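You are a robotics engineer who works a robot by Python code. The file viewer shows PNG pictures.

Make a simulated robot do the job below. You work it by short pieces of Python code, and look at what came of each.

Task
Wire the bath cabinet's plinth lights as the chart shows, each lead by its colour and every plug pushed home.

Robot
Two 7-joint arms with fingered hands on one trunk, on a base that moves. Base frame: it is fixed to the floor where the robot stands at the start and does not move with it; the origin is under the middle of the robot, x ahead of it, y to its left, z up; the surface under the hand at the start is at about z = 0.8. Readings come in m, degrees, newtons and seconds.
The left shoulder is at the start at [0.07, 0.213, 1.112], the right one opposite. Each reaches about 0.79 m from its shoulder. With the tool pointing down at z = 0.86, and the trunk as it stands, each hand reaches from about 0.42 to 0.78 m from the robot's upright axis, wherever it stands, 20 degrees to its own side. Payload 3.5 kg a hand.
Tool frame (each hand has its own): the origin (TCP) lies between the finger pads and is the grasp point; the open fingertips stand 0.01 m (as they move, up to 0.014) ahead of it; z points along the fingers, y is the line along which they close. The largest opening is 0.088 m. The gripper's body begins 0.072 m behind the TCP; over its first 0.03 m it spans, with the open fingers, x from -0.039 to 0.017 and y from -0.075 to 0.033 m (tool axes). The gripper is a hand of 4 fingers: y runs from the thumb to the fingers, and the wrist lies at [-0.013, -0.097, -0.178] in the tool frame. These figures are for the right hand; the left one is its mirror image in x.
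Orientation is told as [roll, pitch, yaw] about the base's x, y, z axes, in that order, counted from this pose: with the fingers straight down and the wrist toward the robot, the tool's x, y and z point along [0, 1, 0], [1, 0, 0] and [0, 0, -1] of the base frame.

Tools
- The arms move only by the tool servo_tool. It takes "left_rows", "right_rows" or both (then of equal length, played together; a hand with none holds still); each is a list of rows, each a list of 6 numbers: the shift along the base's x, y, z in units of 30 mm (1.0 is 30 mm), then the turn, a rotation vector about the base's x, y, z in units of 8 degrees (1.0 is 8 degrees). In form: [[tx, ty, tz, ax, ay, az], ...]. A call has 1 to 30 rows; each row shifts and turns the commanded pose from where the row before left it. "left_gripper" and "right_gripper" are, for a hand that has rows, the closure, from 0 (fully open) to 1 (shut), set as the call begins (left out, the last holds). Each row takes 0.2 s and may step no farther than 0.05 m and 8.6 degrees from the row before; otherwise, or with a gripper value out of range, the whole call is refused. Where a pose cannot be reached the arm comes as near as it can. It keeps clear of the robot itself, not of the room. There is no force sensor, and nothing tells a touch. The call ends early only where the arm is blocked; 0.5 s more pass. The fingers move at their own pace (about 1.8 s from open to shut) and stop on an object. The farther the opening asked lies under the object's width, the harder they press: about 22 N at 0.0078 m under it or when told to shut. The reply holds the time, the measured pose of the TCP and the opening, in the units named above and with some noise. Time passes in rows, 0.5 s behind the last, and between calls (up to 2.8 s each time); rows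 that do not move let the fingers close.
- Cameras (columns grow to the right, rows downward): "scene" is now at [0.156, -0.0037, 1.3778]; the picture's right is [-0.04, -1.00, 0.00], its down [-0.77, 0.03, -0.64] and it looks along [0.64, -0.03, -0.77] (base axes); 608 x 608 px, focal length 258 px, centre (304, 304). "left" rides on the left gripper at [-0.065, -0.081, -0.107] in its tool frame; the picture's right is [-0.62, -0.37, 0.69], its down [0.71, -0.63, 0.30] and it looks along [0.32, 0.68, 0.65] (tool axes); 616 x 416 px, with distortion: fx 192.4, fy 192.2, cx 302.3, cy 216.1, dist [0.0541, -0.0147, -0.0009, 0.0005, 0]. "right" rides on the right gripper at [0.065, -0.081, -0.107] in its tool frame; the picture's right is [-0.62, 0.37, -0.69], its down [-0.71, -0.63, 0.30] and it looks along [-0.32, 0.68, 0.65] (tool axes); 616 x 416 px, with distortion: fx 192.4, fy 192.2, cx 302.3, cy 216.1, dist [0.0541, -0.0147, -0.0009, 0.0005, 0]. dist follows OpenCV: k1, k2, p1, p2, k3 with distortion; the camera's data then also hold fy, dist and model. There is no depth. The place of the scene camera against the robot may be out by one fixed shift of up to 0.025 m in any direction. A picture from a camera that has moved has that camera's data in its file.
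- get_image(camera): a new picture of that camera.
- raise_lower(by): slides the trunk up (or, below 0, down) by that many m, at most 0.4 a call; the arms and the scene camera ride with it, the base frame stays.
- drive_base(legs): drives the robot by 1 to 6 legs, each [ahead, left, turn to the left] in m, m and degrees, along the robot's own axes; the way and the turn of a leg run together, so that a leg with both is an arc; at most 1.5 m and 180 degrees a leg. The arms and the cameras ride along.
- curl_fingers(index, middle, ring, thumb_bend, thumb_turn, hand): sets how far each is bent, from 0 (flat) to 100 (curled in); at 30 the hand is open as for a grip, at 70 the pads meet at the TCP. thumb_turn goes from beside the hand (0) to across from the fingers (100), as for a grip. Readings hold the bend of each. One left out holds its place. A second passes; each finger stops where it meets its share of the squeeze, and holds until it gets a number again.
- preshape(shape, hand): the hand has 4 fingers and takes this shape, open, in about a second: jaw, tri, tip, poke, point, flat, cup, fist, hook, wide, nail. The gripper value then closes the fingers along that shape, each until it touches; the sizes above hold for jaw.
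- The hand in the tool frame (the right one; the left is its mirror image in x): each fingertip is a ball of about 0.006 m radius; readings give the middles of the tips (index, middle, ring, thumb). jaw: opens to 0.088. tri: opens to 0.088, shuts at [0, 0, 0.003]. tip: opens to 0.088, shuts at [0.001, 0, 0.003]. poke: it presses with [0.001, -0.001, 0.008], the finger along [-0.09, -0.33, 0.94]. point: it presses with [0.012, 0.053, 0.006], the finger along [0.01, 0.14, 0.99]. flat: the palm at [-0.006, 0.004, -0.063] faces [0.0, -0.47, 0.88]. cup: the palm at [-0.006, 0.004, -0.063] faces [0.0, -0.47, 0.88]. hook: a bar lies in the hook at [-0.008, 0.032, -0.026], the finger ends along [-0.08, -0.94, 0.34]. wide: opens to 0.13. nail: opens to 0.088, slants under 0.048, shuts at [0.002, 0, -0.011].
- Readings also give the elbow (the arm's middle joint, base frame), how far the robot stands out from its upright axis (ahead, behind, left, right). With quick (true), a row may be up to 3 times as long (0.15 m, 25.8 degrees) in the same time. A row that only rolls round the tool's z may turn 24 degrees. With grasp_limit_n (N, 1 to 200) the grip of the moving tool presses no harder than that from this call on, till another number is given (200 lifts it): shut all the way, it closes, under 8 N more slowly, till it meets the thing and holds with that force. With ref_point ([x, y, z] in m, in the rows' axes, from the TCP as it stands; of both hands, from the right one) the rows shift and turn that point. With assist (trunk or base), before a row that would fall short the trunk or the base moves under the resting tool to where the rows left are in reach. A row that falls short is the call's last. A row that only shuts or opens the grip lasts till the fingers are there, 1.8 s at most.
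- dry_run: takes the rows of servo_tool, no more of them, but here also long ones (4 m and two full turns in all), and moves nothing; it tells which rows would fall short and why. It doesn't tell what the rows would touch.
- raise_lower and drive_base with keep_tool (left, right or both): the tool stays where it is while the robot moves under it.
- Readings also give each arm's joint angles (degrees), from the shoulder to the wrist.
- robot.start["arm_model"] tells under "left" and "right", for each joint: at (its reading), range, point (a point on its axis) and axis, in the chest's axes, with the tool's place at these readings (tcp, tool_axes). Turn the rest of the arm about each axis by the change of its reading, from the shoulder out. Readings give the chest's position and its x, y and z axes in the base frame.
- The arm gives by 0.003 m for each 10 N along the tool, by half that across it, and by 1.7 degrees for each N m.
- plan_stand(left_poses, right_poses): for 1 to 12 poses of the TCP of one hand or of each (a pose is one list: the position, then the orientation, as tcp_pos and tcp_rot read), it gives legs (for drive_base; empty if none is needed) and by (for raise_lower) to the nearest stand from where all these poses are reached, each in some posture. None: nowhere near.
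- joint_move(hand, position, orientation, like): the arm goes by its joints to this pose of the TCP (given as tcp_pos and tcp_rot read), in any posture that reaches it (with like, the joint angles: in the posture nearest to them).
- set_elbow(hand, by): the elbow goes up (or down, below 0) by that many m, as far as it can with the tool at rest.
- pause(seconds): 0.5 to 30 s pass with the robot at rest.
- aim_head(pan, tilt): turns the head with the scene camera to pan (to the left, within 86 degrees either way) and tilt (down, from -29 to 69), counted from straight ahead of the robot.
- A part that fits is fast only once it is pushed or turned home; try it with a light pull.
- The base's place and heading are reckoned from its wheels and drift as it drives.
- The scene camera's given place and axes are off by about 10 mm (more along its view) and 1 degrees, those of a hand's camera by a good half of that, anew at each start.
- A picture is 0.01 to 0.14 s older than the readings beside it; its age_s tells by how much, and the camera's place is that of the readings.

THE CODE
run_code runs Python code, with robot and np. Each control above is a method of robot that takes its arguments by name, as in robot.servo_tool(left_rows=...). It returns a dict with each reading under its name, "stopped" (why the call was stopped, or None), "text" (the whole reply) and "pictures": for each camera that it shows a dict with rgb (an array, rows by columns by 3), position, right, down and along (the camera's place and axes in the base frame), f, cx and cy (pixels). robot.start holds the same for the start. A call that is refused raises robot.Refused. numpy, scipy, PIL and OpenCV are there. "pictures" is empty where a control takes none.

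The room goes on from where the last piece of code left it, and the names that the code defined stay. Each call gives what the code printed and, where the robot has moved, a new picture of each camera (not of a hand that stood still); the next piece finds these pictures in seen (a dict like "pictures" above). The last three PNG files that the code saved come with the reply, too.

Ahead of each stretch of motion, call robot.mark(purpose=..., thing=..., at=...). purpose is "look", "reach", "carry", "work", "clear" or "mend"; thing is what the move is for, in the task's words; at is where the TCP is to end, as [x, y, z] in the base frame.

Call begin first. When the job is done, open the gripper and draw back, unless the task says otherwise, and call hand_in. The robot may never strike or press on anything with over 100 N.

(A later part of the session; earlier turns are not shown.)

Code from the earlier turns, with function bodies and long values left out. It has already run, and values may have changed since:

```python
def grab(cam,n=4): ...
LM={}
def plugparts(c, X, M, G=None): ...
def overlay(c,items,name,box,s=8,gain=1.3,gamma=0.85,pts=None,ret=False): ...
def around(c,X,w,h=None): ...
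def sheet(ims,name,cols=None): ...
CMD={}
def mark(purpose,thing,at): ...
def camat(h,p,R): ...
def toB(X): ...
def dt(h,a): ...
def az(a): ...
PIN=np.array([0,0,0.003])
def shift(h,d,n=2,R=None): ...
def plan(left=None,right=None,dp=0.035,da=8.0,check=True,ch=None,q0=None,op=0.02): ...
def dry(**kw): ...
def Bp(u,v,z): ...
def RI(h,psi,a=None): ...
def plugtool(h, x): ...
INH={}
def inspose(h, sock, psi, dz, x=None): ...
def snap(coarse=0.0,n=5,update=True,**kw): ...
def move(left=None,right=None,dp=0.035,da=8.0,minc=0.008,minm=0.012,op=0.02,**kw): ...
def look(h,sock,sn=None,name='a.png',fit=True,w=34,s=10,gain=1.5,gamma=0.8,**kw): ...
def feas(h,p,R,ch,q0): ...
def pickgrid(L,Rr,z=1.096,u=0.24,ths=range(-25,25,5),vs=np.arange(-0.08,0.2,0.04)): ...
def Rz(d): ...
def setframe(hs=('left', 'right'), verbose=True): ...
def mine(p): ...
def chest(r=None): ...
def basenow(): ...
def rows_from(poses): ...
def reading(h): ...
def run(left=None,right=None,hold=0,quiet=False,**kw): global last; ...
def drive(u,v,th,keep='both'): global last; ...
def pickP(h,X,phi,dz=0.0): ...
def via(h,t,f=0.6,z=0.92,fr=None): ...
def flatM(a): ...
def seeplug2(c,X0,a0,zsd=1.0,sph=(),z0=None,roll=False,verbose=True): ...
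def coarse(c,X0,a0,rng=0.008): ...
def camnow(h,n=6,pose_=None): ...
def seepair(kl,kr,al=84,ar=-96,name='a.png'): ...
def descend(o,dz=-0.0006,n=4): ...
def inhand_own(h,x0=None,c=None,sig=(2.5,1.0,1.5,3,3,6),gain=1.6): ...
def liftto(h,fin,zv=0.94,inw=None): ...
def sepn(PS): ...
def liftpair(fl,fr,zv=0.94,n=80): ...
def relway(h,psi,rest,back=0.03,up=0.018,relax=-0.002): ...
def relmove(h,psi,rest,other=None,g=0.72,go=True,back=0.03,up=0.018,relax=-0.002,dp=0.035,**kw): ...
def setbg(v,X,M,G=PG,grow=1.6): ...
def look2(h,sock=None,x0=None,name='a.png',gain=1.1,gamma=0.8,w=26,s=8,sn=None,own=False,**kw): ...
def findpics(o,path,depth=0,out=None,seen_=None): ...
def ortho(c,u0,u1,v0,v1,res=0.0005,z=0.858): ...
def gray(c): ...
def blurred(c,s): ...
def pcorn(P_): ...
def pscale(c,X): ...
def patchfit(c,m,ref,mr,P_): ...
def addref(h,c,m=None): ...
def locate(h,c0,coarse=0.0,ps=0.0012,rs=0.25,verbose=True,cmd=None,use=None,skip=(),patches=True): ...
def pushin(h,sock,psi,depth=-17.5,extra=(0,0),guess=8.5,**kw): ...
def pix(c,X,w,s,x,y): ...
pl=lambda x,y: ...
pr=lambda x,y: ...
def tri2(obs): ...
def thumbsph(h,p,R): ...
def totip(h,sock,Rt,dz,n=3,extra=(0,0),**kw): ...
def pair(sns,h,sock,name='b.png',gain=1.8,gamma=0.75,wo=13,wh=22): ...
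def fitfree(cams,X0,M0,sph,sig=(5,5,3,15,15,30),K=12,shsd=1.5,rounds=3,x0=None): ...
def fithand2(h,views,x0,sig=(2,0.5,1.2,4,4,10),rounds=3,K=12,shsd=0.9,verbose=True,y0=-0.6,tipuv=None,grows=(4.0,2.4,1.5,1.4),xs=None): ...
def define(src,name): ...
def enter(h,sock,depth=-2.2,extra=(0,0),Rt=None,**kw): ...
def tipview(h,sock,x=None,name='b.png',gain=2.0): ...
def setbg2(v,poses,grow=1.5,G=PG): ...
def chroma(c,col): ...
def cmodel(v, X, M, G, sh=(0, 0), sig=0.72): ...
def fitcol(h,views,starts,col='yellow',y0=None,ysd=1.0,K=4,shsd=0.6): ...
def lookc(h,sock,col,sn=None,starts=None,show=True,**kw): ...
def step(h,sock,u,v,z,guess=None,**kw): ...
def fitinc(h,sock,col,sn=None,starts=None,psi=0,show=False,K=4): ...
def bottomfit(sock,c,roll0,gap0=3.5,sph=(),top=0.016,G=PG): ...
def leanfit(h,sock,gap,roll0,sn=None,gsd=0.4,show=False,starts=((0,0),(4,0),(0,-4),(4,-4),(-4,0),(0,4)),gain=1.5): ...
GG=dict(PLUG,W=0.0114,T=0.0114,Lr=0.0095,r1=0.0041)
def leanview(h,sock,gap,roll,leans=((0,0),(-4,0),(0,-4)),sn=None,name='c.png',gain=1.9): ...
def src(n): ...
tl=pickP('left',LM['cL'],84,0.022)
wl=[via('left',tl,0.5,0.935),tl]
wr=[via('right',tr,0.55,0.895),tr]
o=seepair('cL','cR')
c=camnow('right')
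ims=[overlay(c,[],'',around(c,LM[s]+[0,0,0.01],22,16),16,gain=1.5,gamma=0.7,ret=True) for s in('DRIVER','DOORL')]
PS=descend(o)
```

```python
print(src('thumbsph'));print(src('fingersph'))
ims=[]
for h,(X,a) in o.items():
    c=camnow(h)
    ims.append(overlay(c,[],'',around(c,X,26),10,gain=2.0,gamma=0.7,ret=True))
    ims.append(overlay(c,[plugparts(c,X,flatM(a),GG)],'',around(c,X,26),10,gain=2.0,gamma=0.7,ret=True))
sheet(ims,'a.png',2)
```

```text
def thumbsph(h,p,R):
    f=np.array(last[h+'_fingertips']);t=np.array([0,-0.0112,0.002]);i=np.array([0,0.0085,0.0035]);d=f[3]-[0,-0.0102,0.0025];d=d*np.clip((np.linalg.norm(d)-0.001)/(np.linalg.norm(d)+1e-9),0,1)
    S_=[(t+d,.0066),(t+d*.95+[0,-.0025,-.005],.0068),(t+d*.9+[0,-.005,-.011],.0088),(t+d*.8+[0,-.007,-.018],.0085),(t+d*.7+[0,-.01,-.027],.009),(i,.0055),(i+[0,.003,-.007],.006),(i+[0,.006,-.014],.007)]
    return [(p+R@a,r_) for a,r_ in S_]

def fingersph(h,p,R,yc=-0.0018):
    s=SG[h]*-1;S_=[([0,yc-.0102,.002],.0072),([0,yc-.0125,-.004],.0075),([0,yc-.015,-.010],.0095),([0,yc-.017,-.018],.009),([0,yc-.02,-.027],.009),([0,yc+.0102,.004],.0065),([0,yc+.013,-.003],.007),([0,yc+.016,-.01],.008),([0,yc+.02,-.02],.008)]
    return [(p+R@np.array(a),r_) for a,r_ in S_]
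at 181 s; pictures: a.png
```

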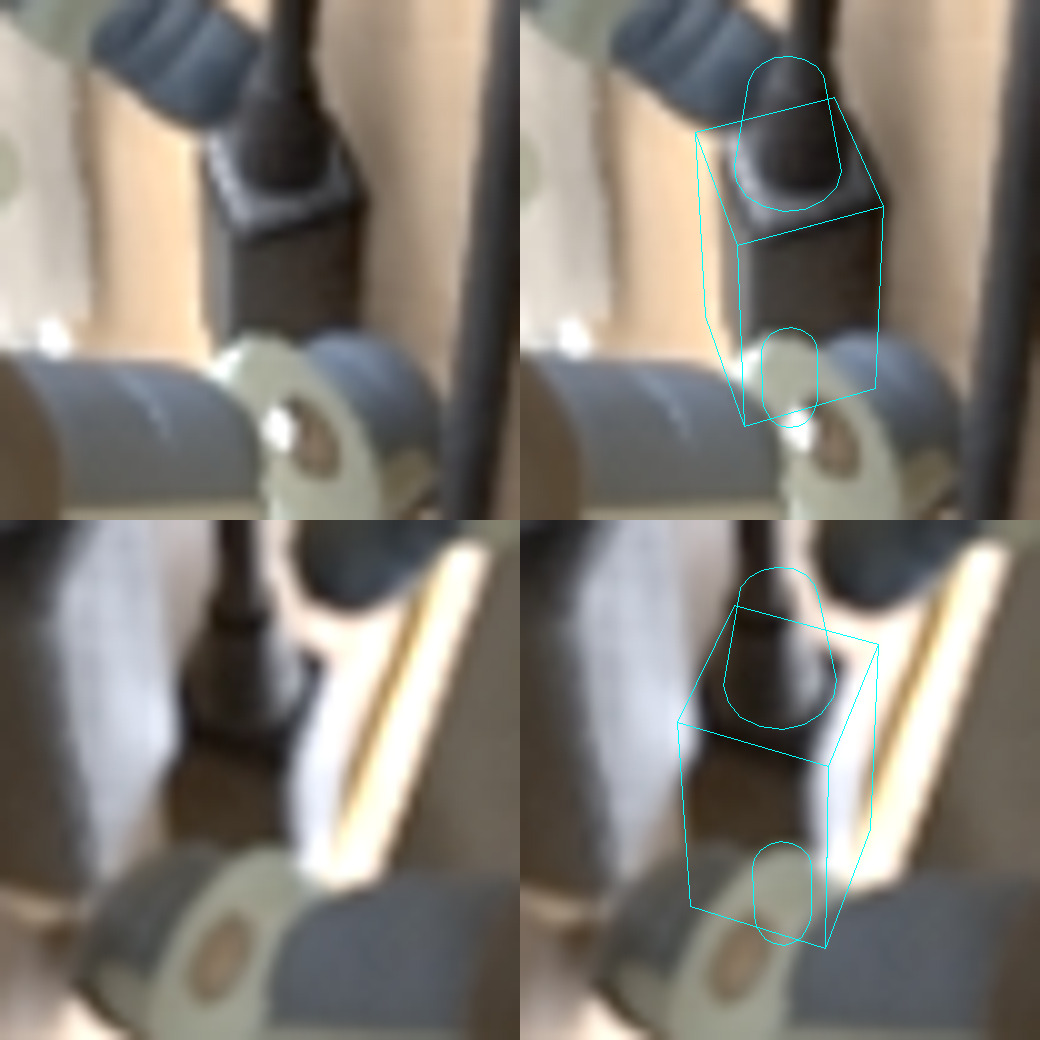

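```python
run(left=shift('left',[0,0,-0.0008],1),right=shift('right',[0,0,-0.001],1),hold=3,left_gripper=1,right_gripper=1,grasp_limit_n=10)
ims=[]
for h in('left','right'):
    x,im=inhand_own(h,gain=2.2);INH[h]=x;ims.append(im)
sheet(ims,'a.png',2)
```

```text
left cmd B [0.7926 0.1858 0.8193] read-cmd [-0.5 -0.2  0.8] rot [0.1 0.  0.1] tips [[-1.3, 8.2, 4.2], [0.8, -13.2, 1.4]] q [118, 12, 17, 114, 70, 23, 12]
right cmd B [ 0.8004 -0.2405  0.8196] read-cmd [-1.  -2.2  1.3] rot [-0.3 -0.2 -0.1] tips [[1.2, 10.1, 3.6], [-2.0, -10.6, 3.1]] q [97, -20, 53, 59, 73, 29, -38]
t 181.9
left [ 6.3 -1.   0.8 41.1  0.4 -2.7] -249
right [ 0.3 -0.2 -0.7 39.9 -1.3 -0.3] -232
at 182 s; pictures: scene, right, left, a.png
```

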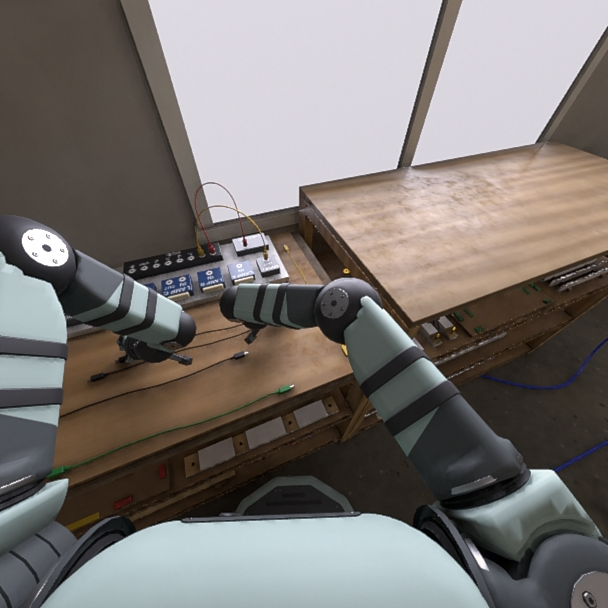

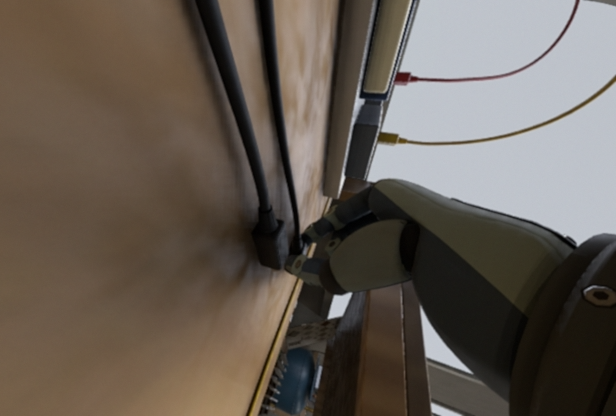

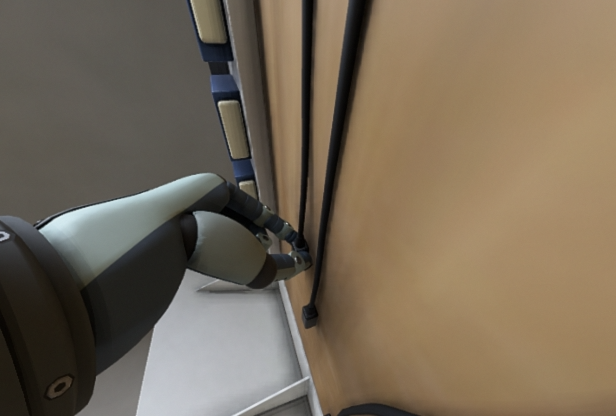

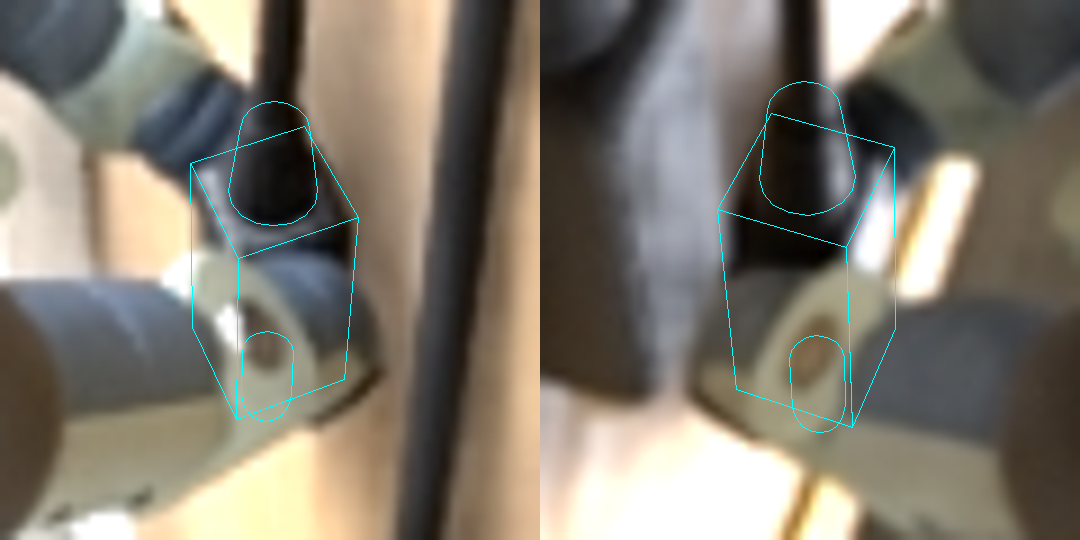

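```python
ims=[]
for h in('left','right'):
    c=camnow(h) if False else None
    g=grab(h,16);c=camat(h,np.zeros(3),np.eye(3));c['rgb']=g['rgb']
    b=around(c,PIN-dt(h,42)*0.004,20)
    ims.append(overlay(c,[],'',b,11,gain=3.2,gamma=0.7,ret=True))
    for x in ([[4,-2.5,0.8,42,0,0],[6.3,-1,0.8,42,0,0]] if h=='left' else [[0.5,-0.25,0,42,0,0],[4,-0.25,0,42,0,0]]):
        ims.append(overlay(c,[plugparts(c,*plugtool(h,np.array(x,float)),GG)],str(x[:3]),b,11,gain=3.2,gamma=0.7,ret=True))
sheet(ims,'a.png',3)
print(last['left_fingertips'],last['right_fingertips'],[ (k,v) for k,v in last.items() if 'open' in k])
```

```text
[[-0.0013, 0.0082, 0.0042], [0.0068, -0.0033, -0.04], [0.0212, -0.0058, -0.0474], [0.0008, -0.0132, 0.0014]] [[0.0012, 0.0101, 0.0036], [-0.0076, -0.003, -0.0401], [-0.0209, -0.0066, -0.048], [-0.002, -0.0106, 0.0031]] []
at 182 s; pictures: a.png
```

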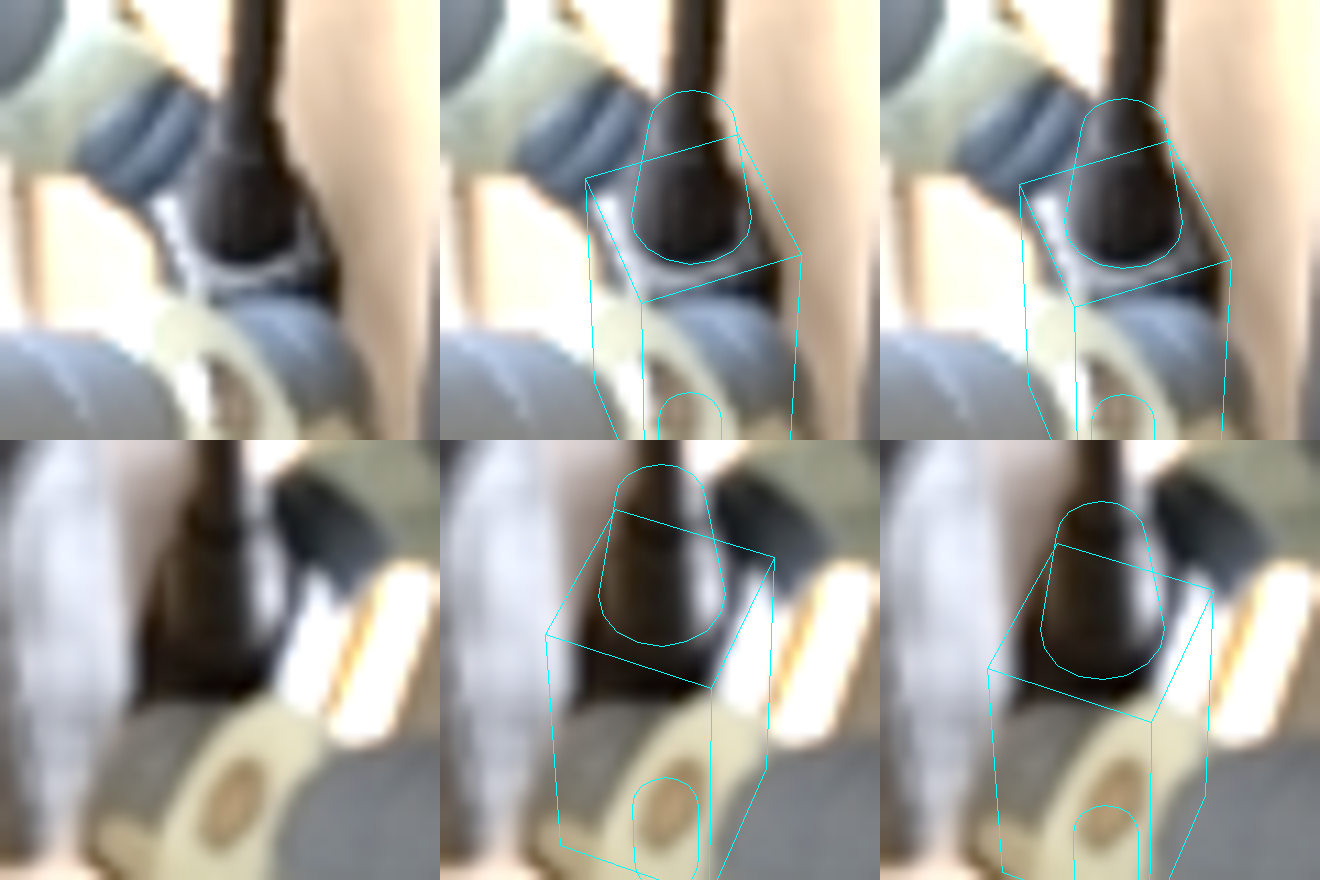

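```python
a=o['right'][1];p,R=CMD['right'];d=-az(a)*0.0036+[0,0,-0.0003]
mark('reach','black lead, plug for LAMP B',p+d)
run(right=[(p,R),(p,R),(p+d,R)],right_gripper=0.8,quiet=True)
run(right=[CMD['right']],hold=2,right_gripper=1,grasp_limit_n=10)
ims=[]
for h in('right',):
    g=grab(h,16);c=camat(h,np.zeros(3),np.eye(3));c['rgb']=g['rgb']
    b=around(c,PIN-dt(h,42)*0.004,20)
    ims.append(overlay(c,[],'',b,11,gain=3.2,gamma=0.7,ret=True))
    for x in [[3,-0.25,0.3,42,0,0],[5.5,-0.25,0.3,42,0,0]]:
        ims.append(overlay(c,[plugparts(c,*plugtool(h,np.array(x,float)),GG)],str(x[:3]),b,11,gain=3.2,gamma=0.7,ret=True))
sheet(ims,'a.png',3)
x,im=inhand_own('right',gain=2.2)
```

```text
t 183.8
left cmd B [0.7926 0.1858 0.8193] read-cmd [-0.5 -0.2  3.2] rot [ 0.2 -0.2  0.2] tips [[-2.9, 7.5, 4.0], [-1.4, -12.1, 1.6]] q [118, 12, 16, 114, 70, 23, 12]
right cmd B [ 0.8005 -0.2369  0.8193] read-cmd [ 0.3 -0.9  0.8] rot [-0.2 -0.1 -0.1] tips [[0.9, 11.2, 1.6], [-1.0, -8.8, 1.2]] q [97, -20, 53, 58, 73, 29, -38]
t 184.9
right [ 6.3 -0.6  0.2 43.2 -0.6 -6.3] -236
at 185 s; pictures: scene, right, a.png
```

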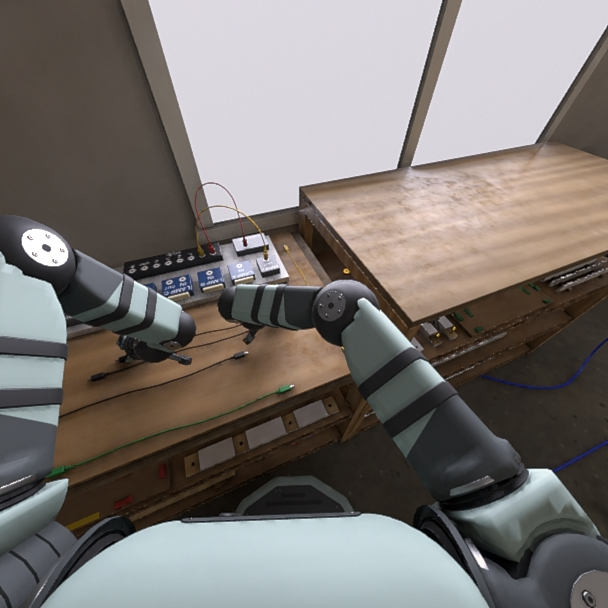

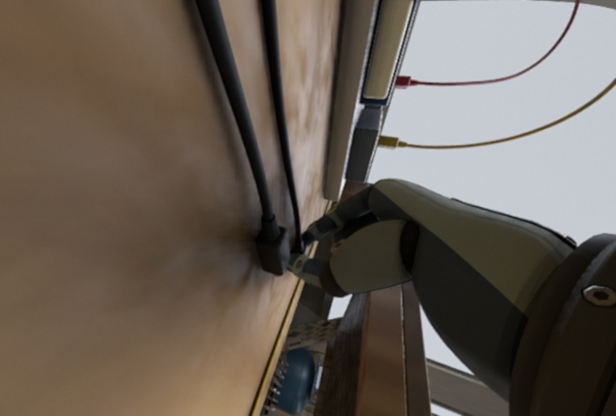

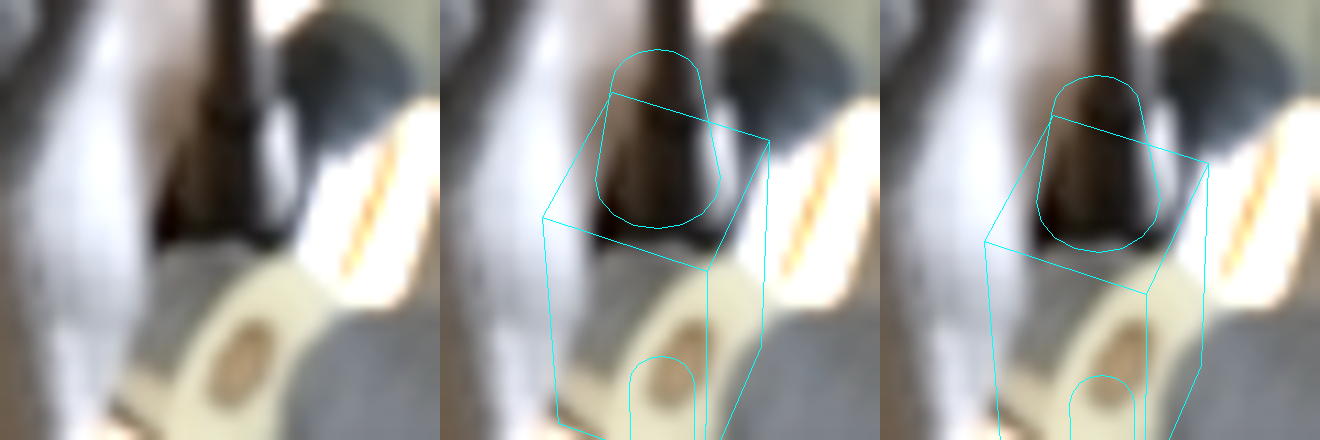

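```python
INH['left']=np.array([4.5,-2.0,0.8,42,0,0.]);INH['right']=np.array([5.2,0.6,0.2,42,0,0.])
fl=inspose('left','h1',-58,0.022);fr=(Bp(0.895,-0.125,0.905),RI('right',66))
kw=liftpair(fl,fr)
PS=plan(**kw);dry(**PS)
```

```text
left rows 16 ikerr [0.    0.001] clear (0.025, 'table', 3, 1) end (0.041, 'mods', 7) q [104, 29, 38, 55, 15, 7, 21] min [104, 13, 16, 55, 15, 7, 7] max [142, 44, 38, 120, 69, 25, 21]
right rows 16 ikerr [0.    0.004] clear (0.024, 'table', 3, 1) end (0.047, 'nbr', 17) q [83, 7, 92, 64, 30, 17, -26] min [83, -18, 60, 56, 30, 17, -43] max [100, 13, 93, 76, 76, 35, -24]
mutual (0.023, 0)
every row is in reach
at 185 s; pictures: scene
```

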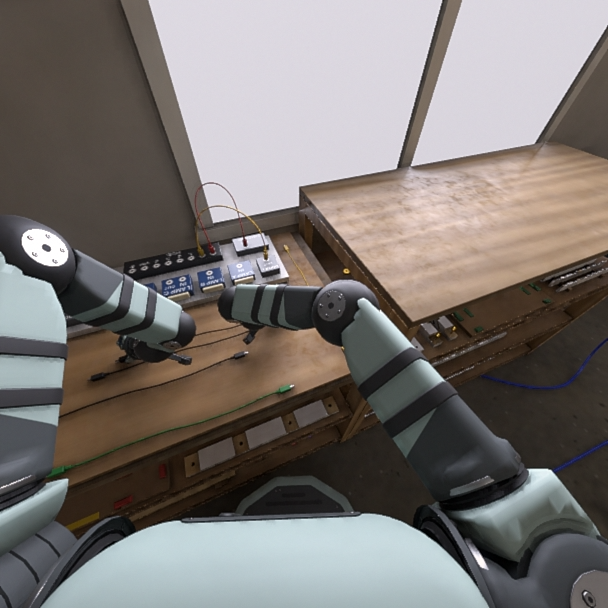

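```python
mark('carry','black lead: left plug to hub socket 1',fl[0])
ok=move(**kw)
sA=snap(0.004,n=8,ps=0.003)
x=look('left','h1',gain=2.2)
xr,im=inhand_own('right',x0=INH['right'],gain=2.0);sheet([im],'b.png')
```

```text
left rows 16 ikerr [0.    0.001] clear (0.025, 'table', 3, 1) end (0.041, 'mods', 7) q [104, 29, 38, 55, 15, 7, 21] min [104, 13, 16, 55, 15, 7, 7] max [142, 44, 38, 120, 69, 25, 21]
right rows 16 ikerr [0.    0.004] clear (0.024, 'table', 3, 1) end (0.047, 'nbr', 17) q [83, 7, 92, 64, 30, 17, -26] min [83, -18, 60, 56, 30, 17, -43] max [100, 13, 93, 76, 76, 35, -24]
mutual (0.023, 0)
every row is in reach
left cmd B [1.0698 0.0022 0.908 ] read-cmd [-1.9 -1.4  0.5] rot [-0.1 -0.  -0.1] tips [[-1.3, 8.5, 4.2], [0.1, -11.0, 2.4]] q [107, 29, 37, 58, 15, 8, 22]
right cmd B [ 0.895 -0.125  0.905] read-cmd [-2.   0.8 -0.9] rot [-0.2  0.2  0. ] tips [[1.6, 11.2, 3.2], [-0.6, -10.9, 2.2]] q [88, 8, 84, 67, 28, 16, -18]
t 188.6
left loc d [-1.  -1.6  0.5] [0.01 0.03 0.05] sd [0.22 0.22 0.26] Co Ci h1 drivert drivern+1 rms 0.03
right loc d [-1.8  0.1 -1.1] [-0.15  0.32 -0.04] sd [0.28 0.13 0.3 ] D Co Ci B DIMMER R DIM h4 h3 h2 h1 dt cot cit bt h4t h3t h1t bn-1 bn+1 cin-1 cin+1 dn-1 dn+1 rms 0.09
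prior [ 4.5 -2.   0.8 42.   0.   0. ] tip-socket (u,v,z) mm [-1.   -1.63 22.45] lean deg [-0.  0.]
fit [ 6.2 -2.2  1.2 43.5 -1.4  3.3] tip-socket (u,v,z) mm [-1.13 -3.08 20.84] lean deg [-0.4 -2. ]
right [ 5.6  0.6 -0.2 40.1 -1.6  2.7] -311
at 189 s; pictures: scene, right, left, a.png, b.png
```

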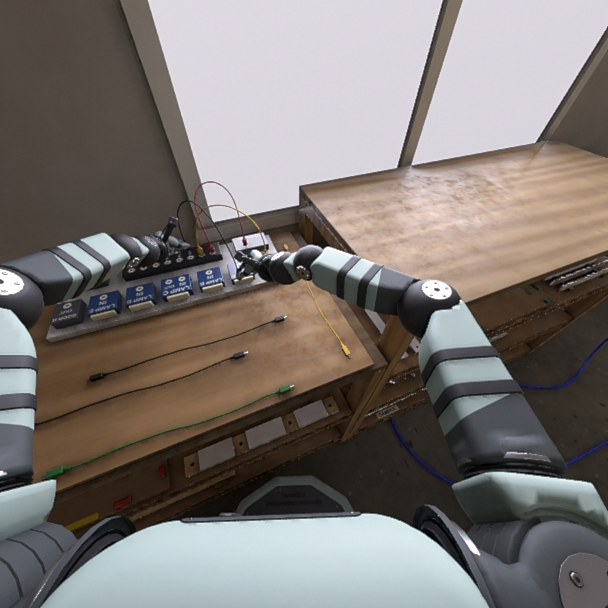

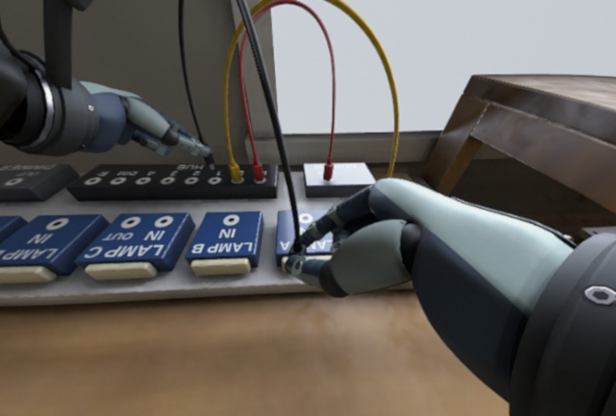

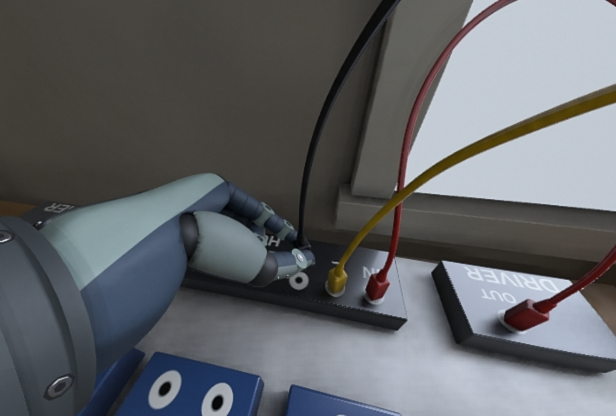

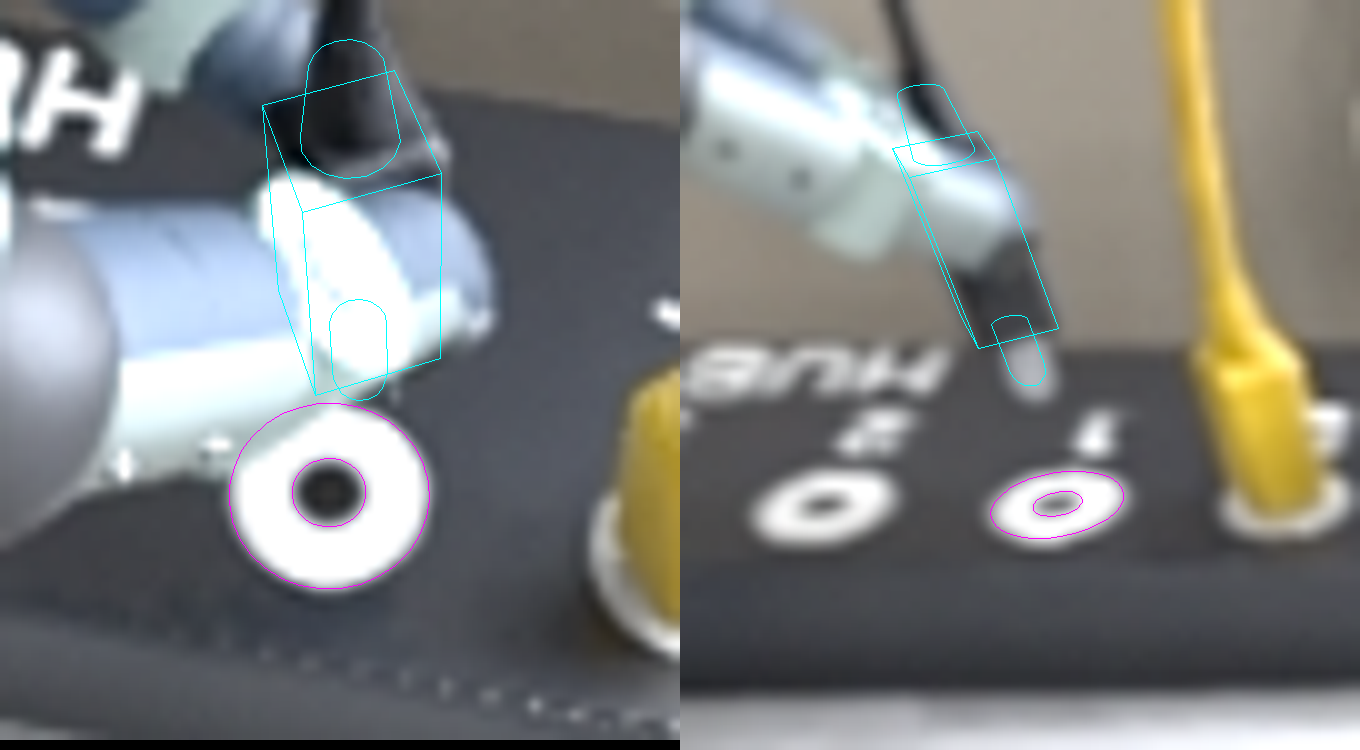

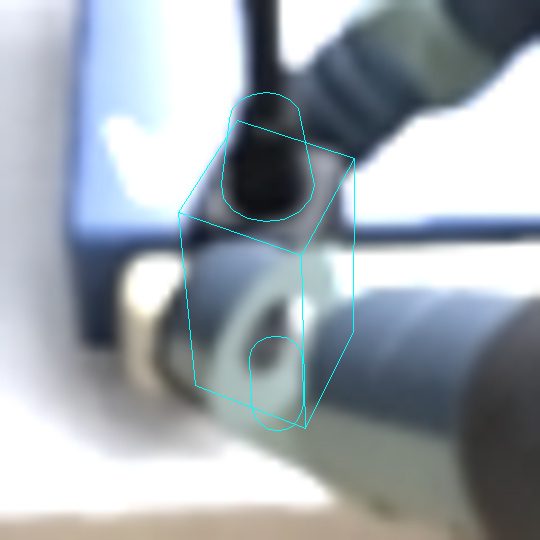

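```python
INH['right']=xr
x2=look2('left','h1',x0=x,y0=-1.2,gain=2.2,sig=(2,1.0,1.2,4,4,10))
```

```text
left in hand [ 6.1 -1.   1.8 43.  -2.3  2.4  0.   0.1  0.1] tip [19.  -2.1 23.2] cost 781
prior tip-socket (u,v,z) mm [-1.   -1.63 22.45] lean deg [-0.  0.]
fit tip-socket (u,v,z) mm [-0.29 -2.97 20.86] lean deg [-1.4 -2.1]
at 189 s; pictures: a.png
```

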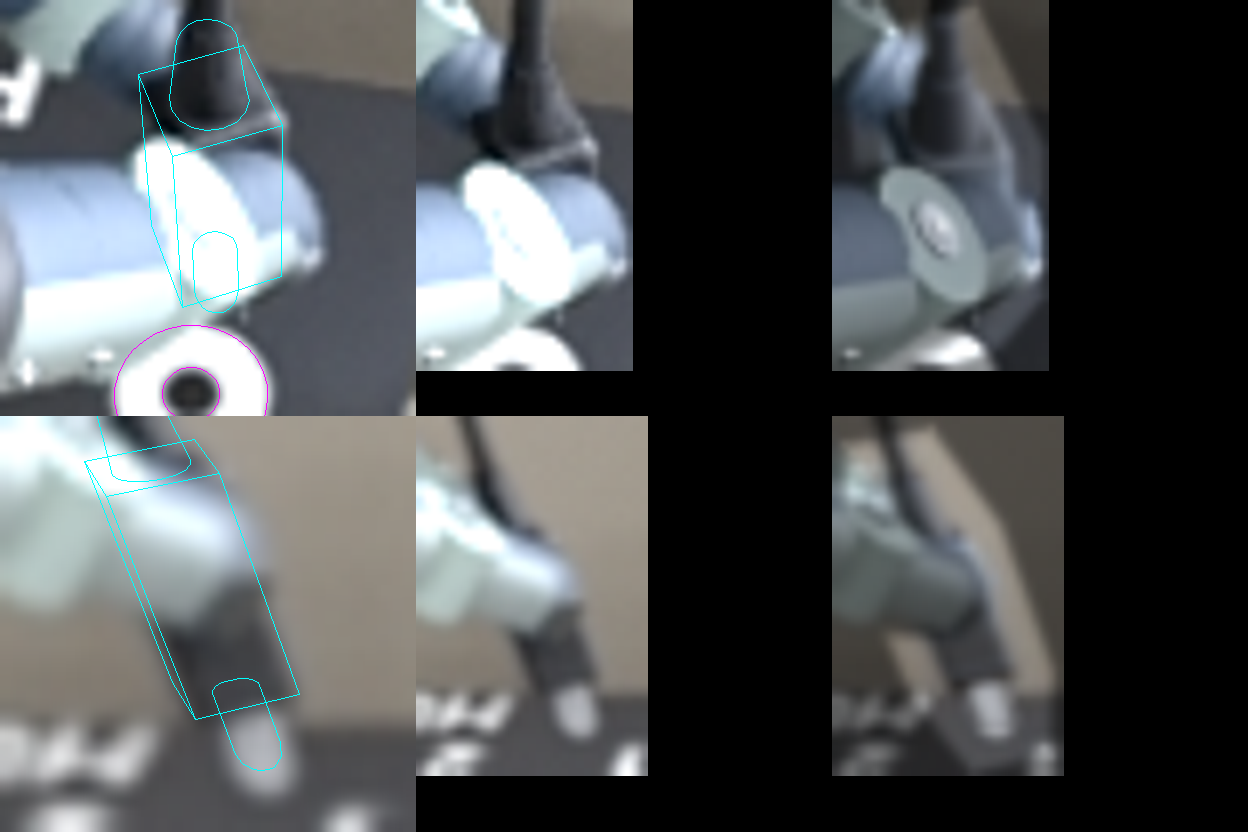

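```python
INH['left']=x2
Rt=inspose('left','h1',-58,0.004)[1]
mark('carry','black lead: plug into hub socket 1',inspose('left','h1',-58,-0.002)[0])
totip('left','h1',Rt,0.004,n=3)
sB=snap(0.002,n=10,ps=0.002)
x3=look2('left','h1',y0=-1.2,gain=2.2,sig=(1.5,0.8,1.2,3,3,8))
tipview('left','h1',x3)
```

```text
left cmd B [1.0684 0.0025 0.8918] read-cmd [-0.  -0.1 -1.1] rot [ 0.1  0.1 -0.1] tips [[-1.3, 8.5, 4.2], [0.0, -11.7, 3.0]] q [104, 28, 36, 58, 14, 11, 21]
right cmd B [ 0.8932 -0.1249  0.9039] read-cmd [-0.4  0.5  0.4] rot [-0.1 -0.1  0.1] tips [[1.6, 11.2, 3.2], [-0.6, -10.9, 2.2]] q [88, 8, 84, 67, 28, 16, -18]
t 190.0
left loc d [ 0.3 -0.6 -1.1] [ 0.21  0.03 -0.03] sd [0.15 0.26 0.35] Co Ci drivert drivern+1 rms 0.07
right loc d [-0.2  0.3  0.3] [-0.03  0.01  0.02] sd [0.3  0.15 0.34] D Co Ci B R DIM h4 h3 h2 dt cot cit bt h4t h3t bn-1 bn+1 cin-1 cin+1 dn-1 dn+1 rms 0.06
left in hand [ 6.6 -1.2  1.7 42.8 -2.2  2.2 -0.1 -0.   0.1] tip [19.4 -2.2 23.3] cost 476
prior tip-socket (u,v,z) mm [ 0.23 -0.48  2.89] lean deg [-0.1  0.2]
fit tip-socket (u,v,z) mm [ 0.02 -0.36  2.43] lean deg [-0.1  0.4]
at 190 s; pictures: scene, left, a.png, b.png
```

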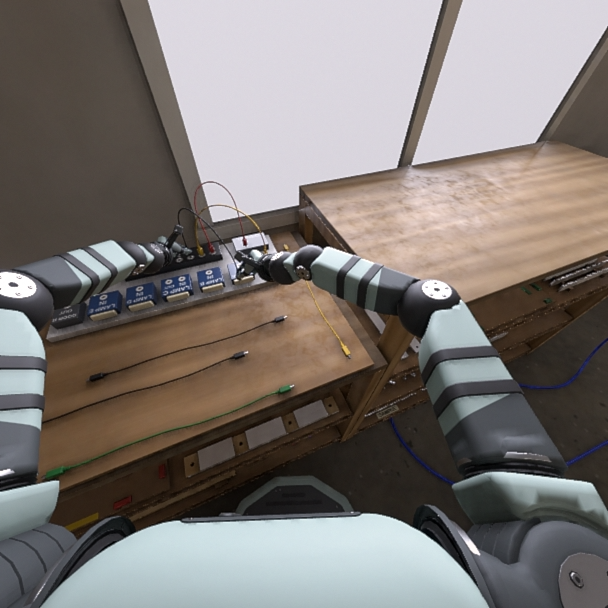

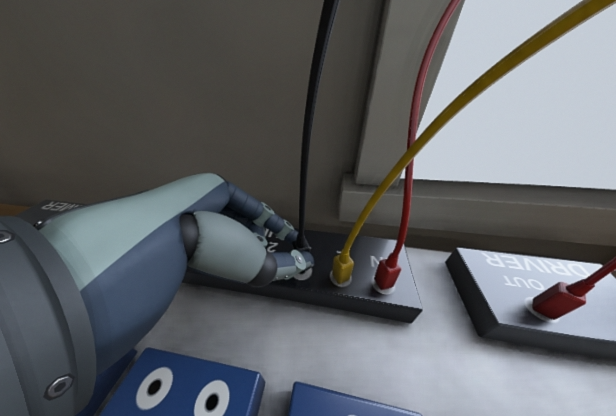

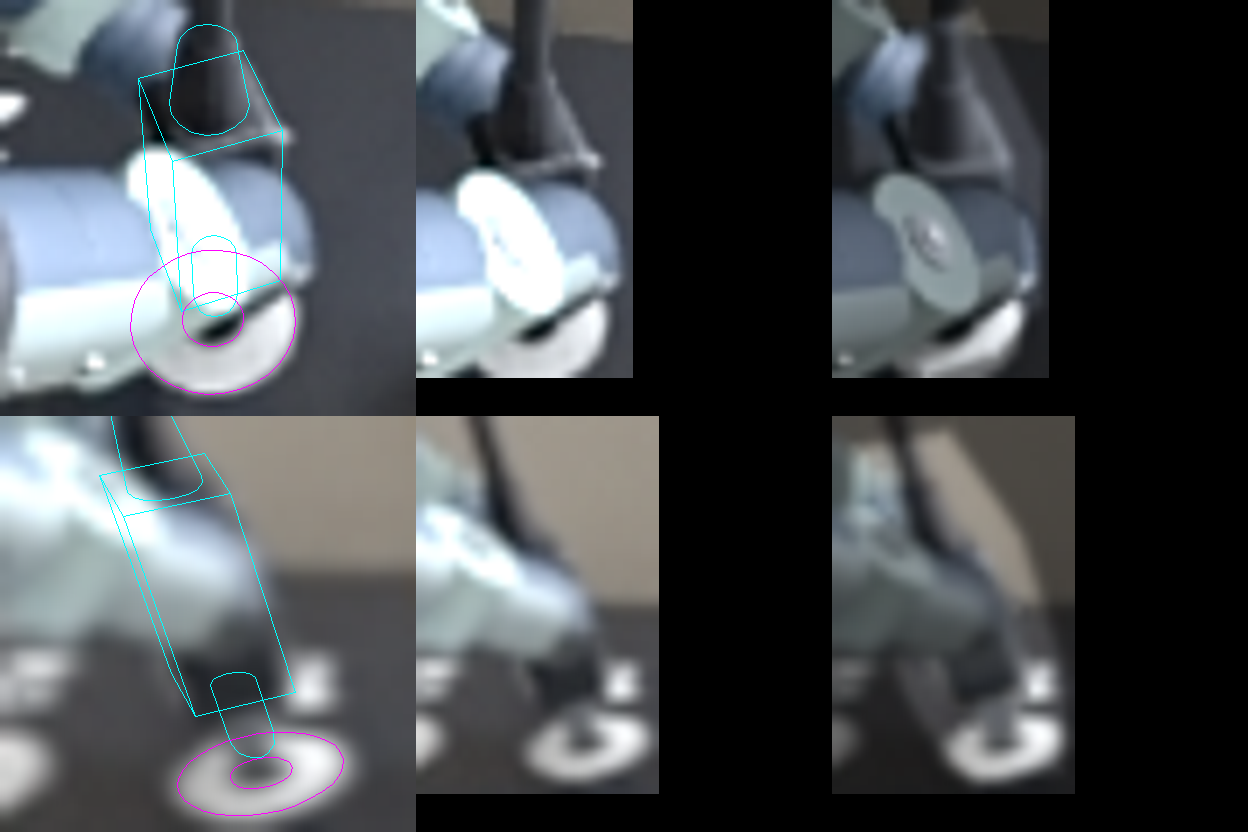

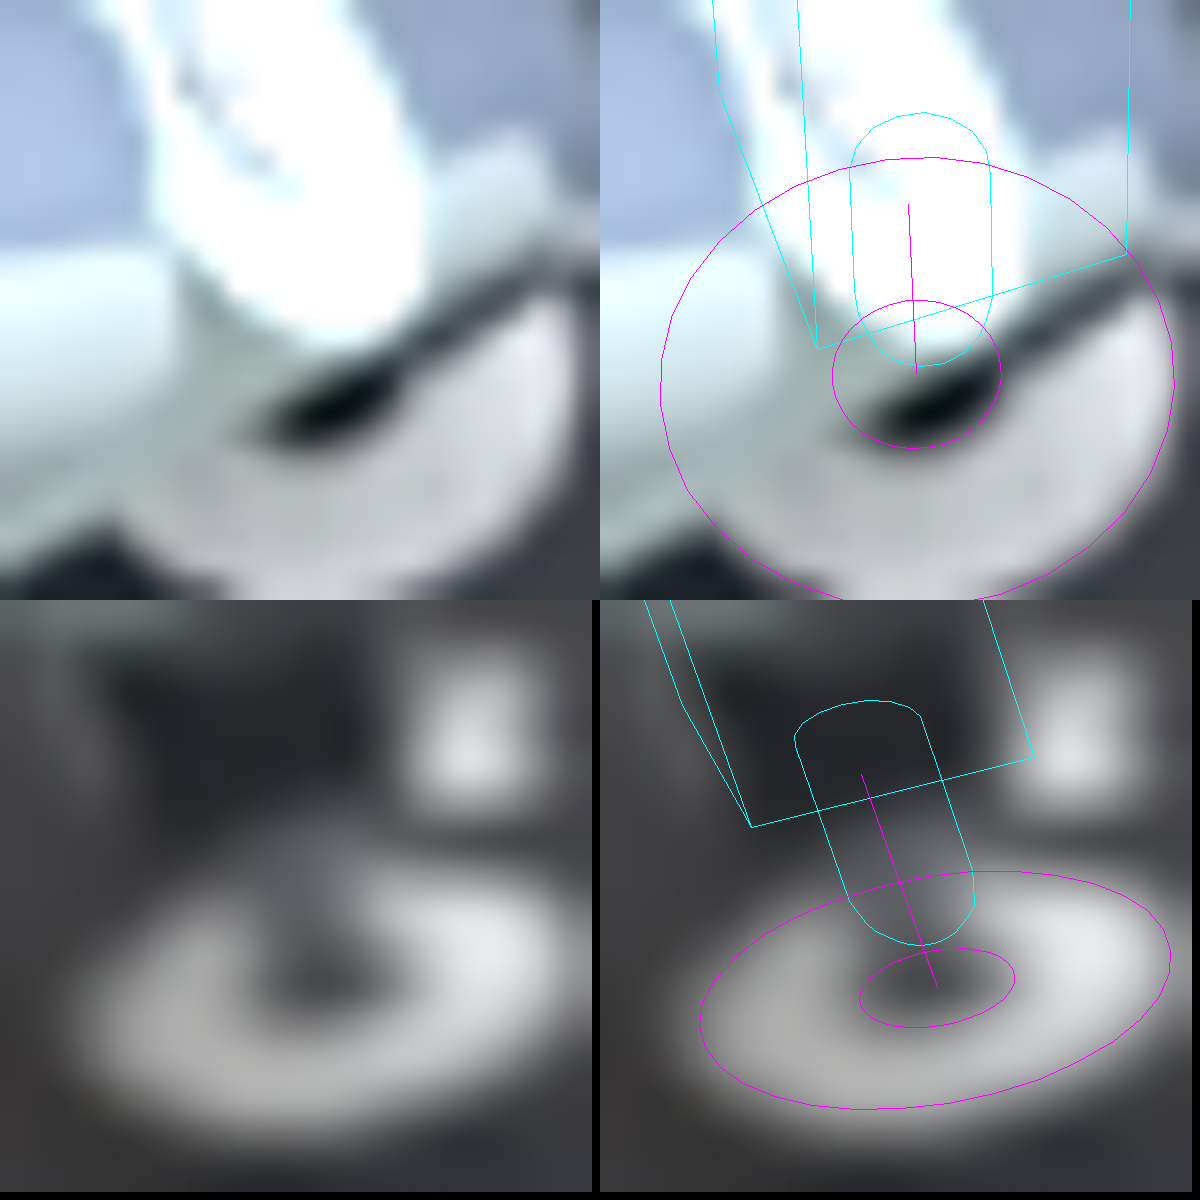

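```python
INH['left']=(x2+x3)/2
mark('work','black lead: plug into hub socket 1',inspose('left','h1',-58,-0.0085)[0])
sC=enter('left','h1',-3.0)
x4=look2('left','h1',y0=-1.2,gain=2.2,sig=(1.5,0.8,1.2,4,4,8))
pair([sB,sC],'left','h1',gain=2.4)
```

```text
t 191.8
from tip [ 0.1 -0.4  2.7] cmd tcp [-1.2  3.9 27. ] true [-0.1  4.  29.3] lag [1.1 0.1 2.3] tip if rigid [ 1.1  0.2 -0.7] marks ['Co', 'Ci', 'drivert', 'drivern+1', 'dimmern+1'] [[-1.3, 8.5, 4.2], [-0.7, -11.7, 1.7]] t 191.8
left in hand [ 6.3 -1.   1.6 43.1 -3.   2.7 -0.  -0.   0.1] tip [19.2 -2.5 23.1] cost 548
prior tip-socket (u,v,z) mm [ 1.14  0.21 -0.7 ] lean deg [-0.1  0.2]
fit tip-socket (u,v,z) mm [ 0.82  0.17 -0.65] lean deg [-0.7 -0.3]
at 192 s; pictures: scene, left, a.png, b.png
```

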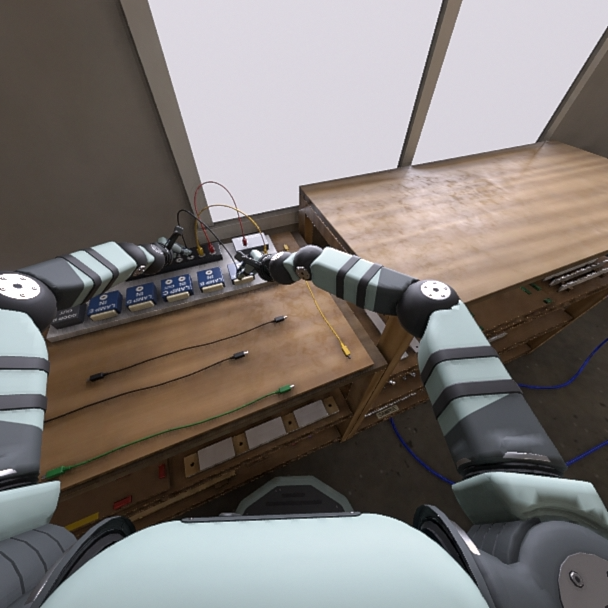

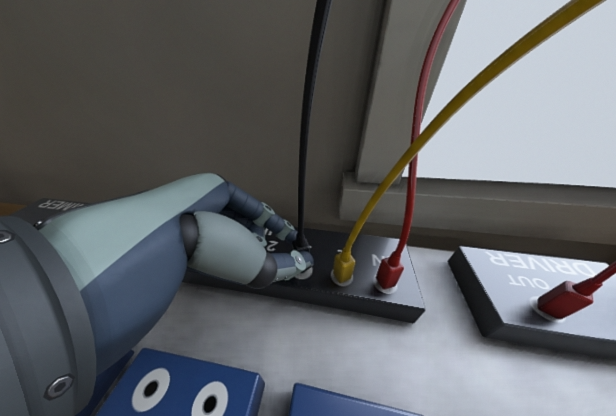

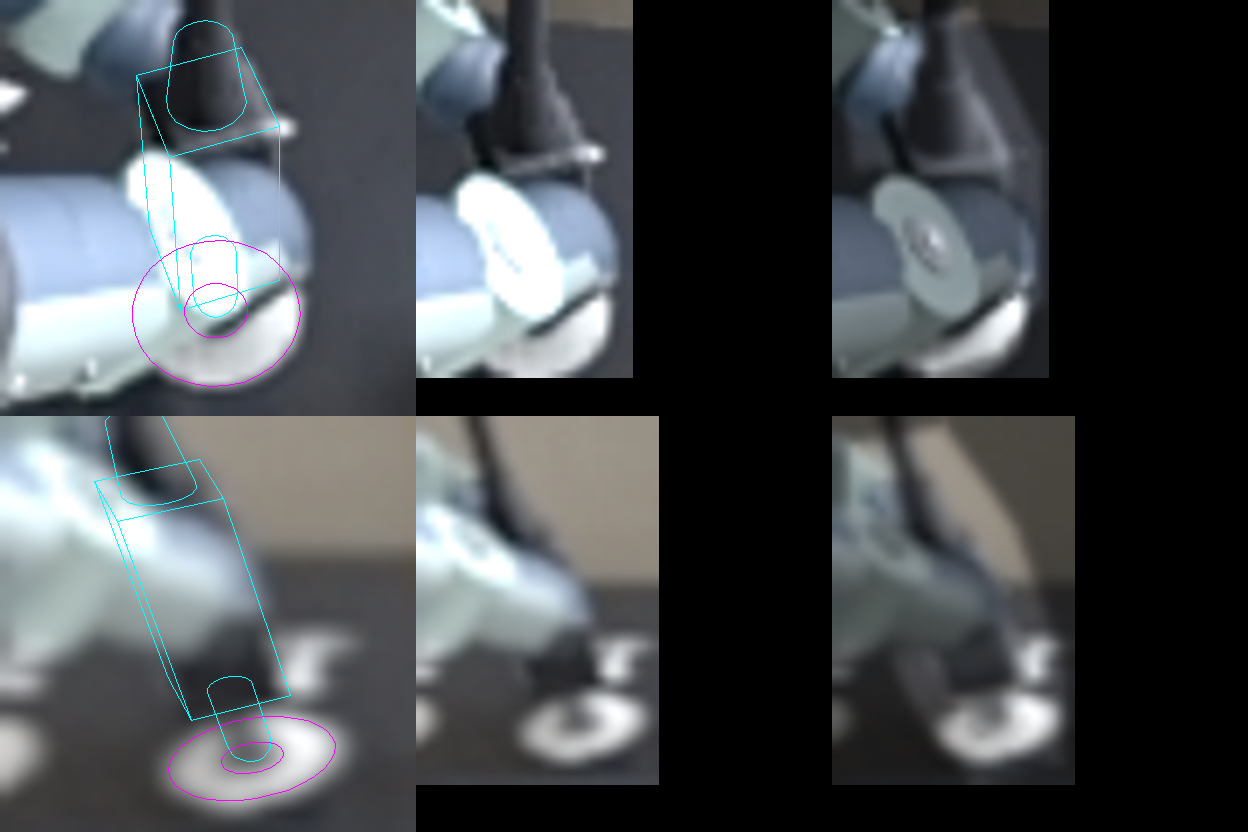

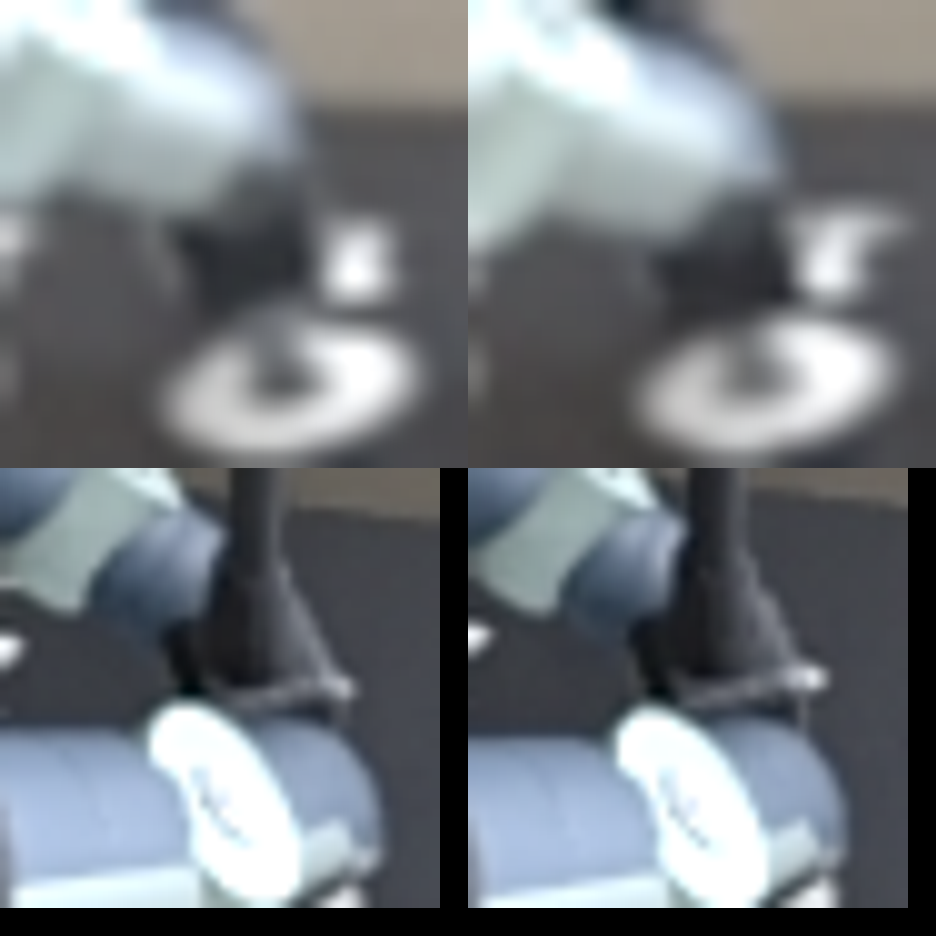

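```python
sD=step('left','h1',-1.0,-0.4,-1.2,guess=-2.5)
x4=look2('left','h1',y0=-1.2,gain=2.2,sig=(1.5,0.8,1.2,4,4,8))
pair([sB,sC,sD],'left','h1',gain=2.4)
```

```text
t 193.0
cmd tcp [-2.2  3.5 25.8] true [-1.2  3.3 28.5] lag [ 1.  -0.2  2.7] 5 marks [[-1.3, 8.5, 4.2], [-0.7, -11.7, 1.7]] t 193.0
left in hand [ 6.1 -1.   1.5 43.3 -2.6  3.4 -0.  -0.1  0.1] tip [19.  -2.2 23. ] cost 585
prior tip-socket (u,v,z) mm [-0.07 -0.51 -1.43] lean deg [-0.1  0.2]
fit tip-socket (u,v,z) mm [-0.16 -0.48 -1.15] lean deg [-0.3 -0.3]
at 193 s; pictures: scene, a.png, b.png
```

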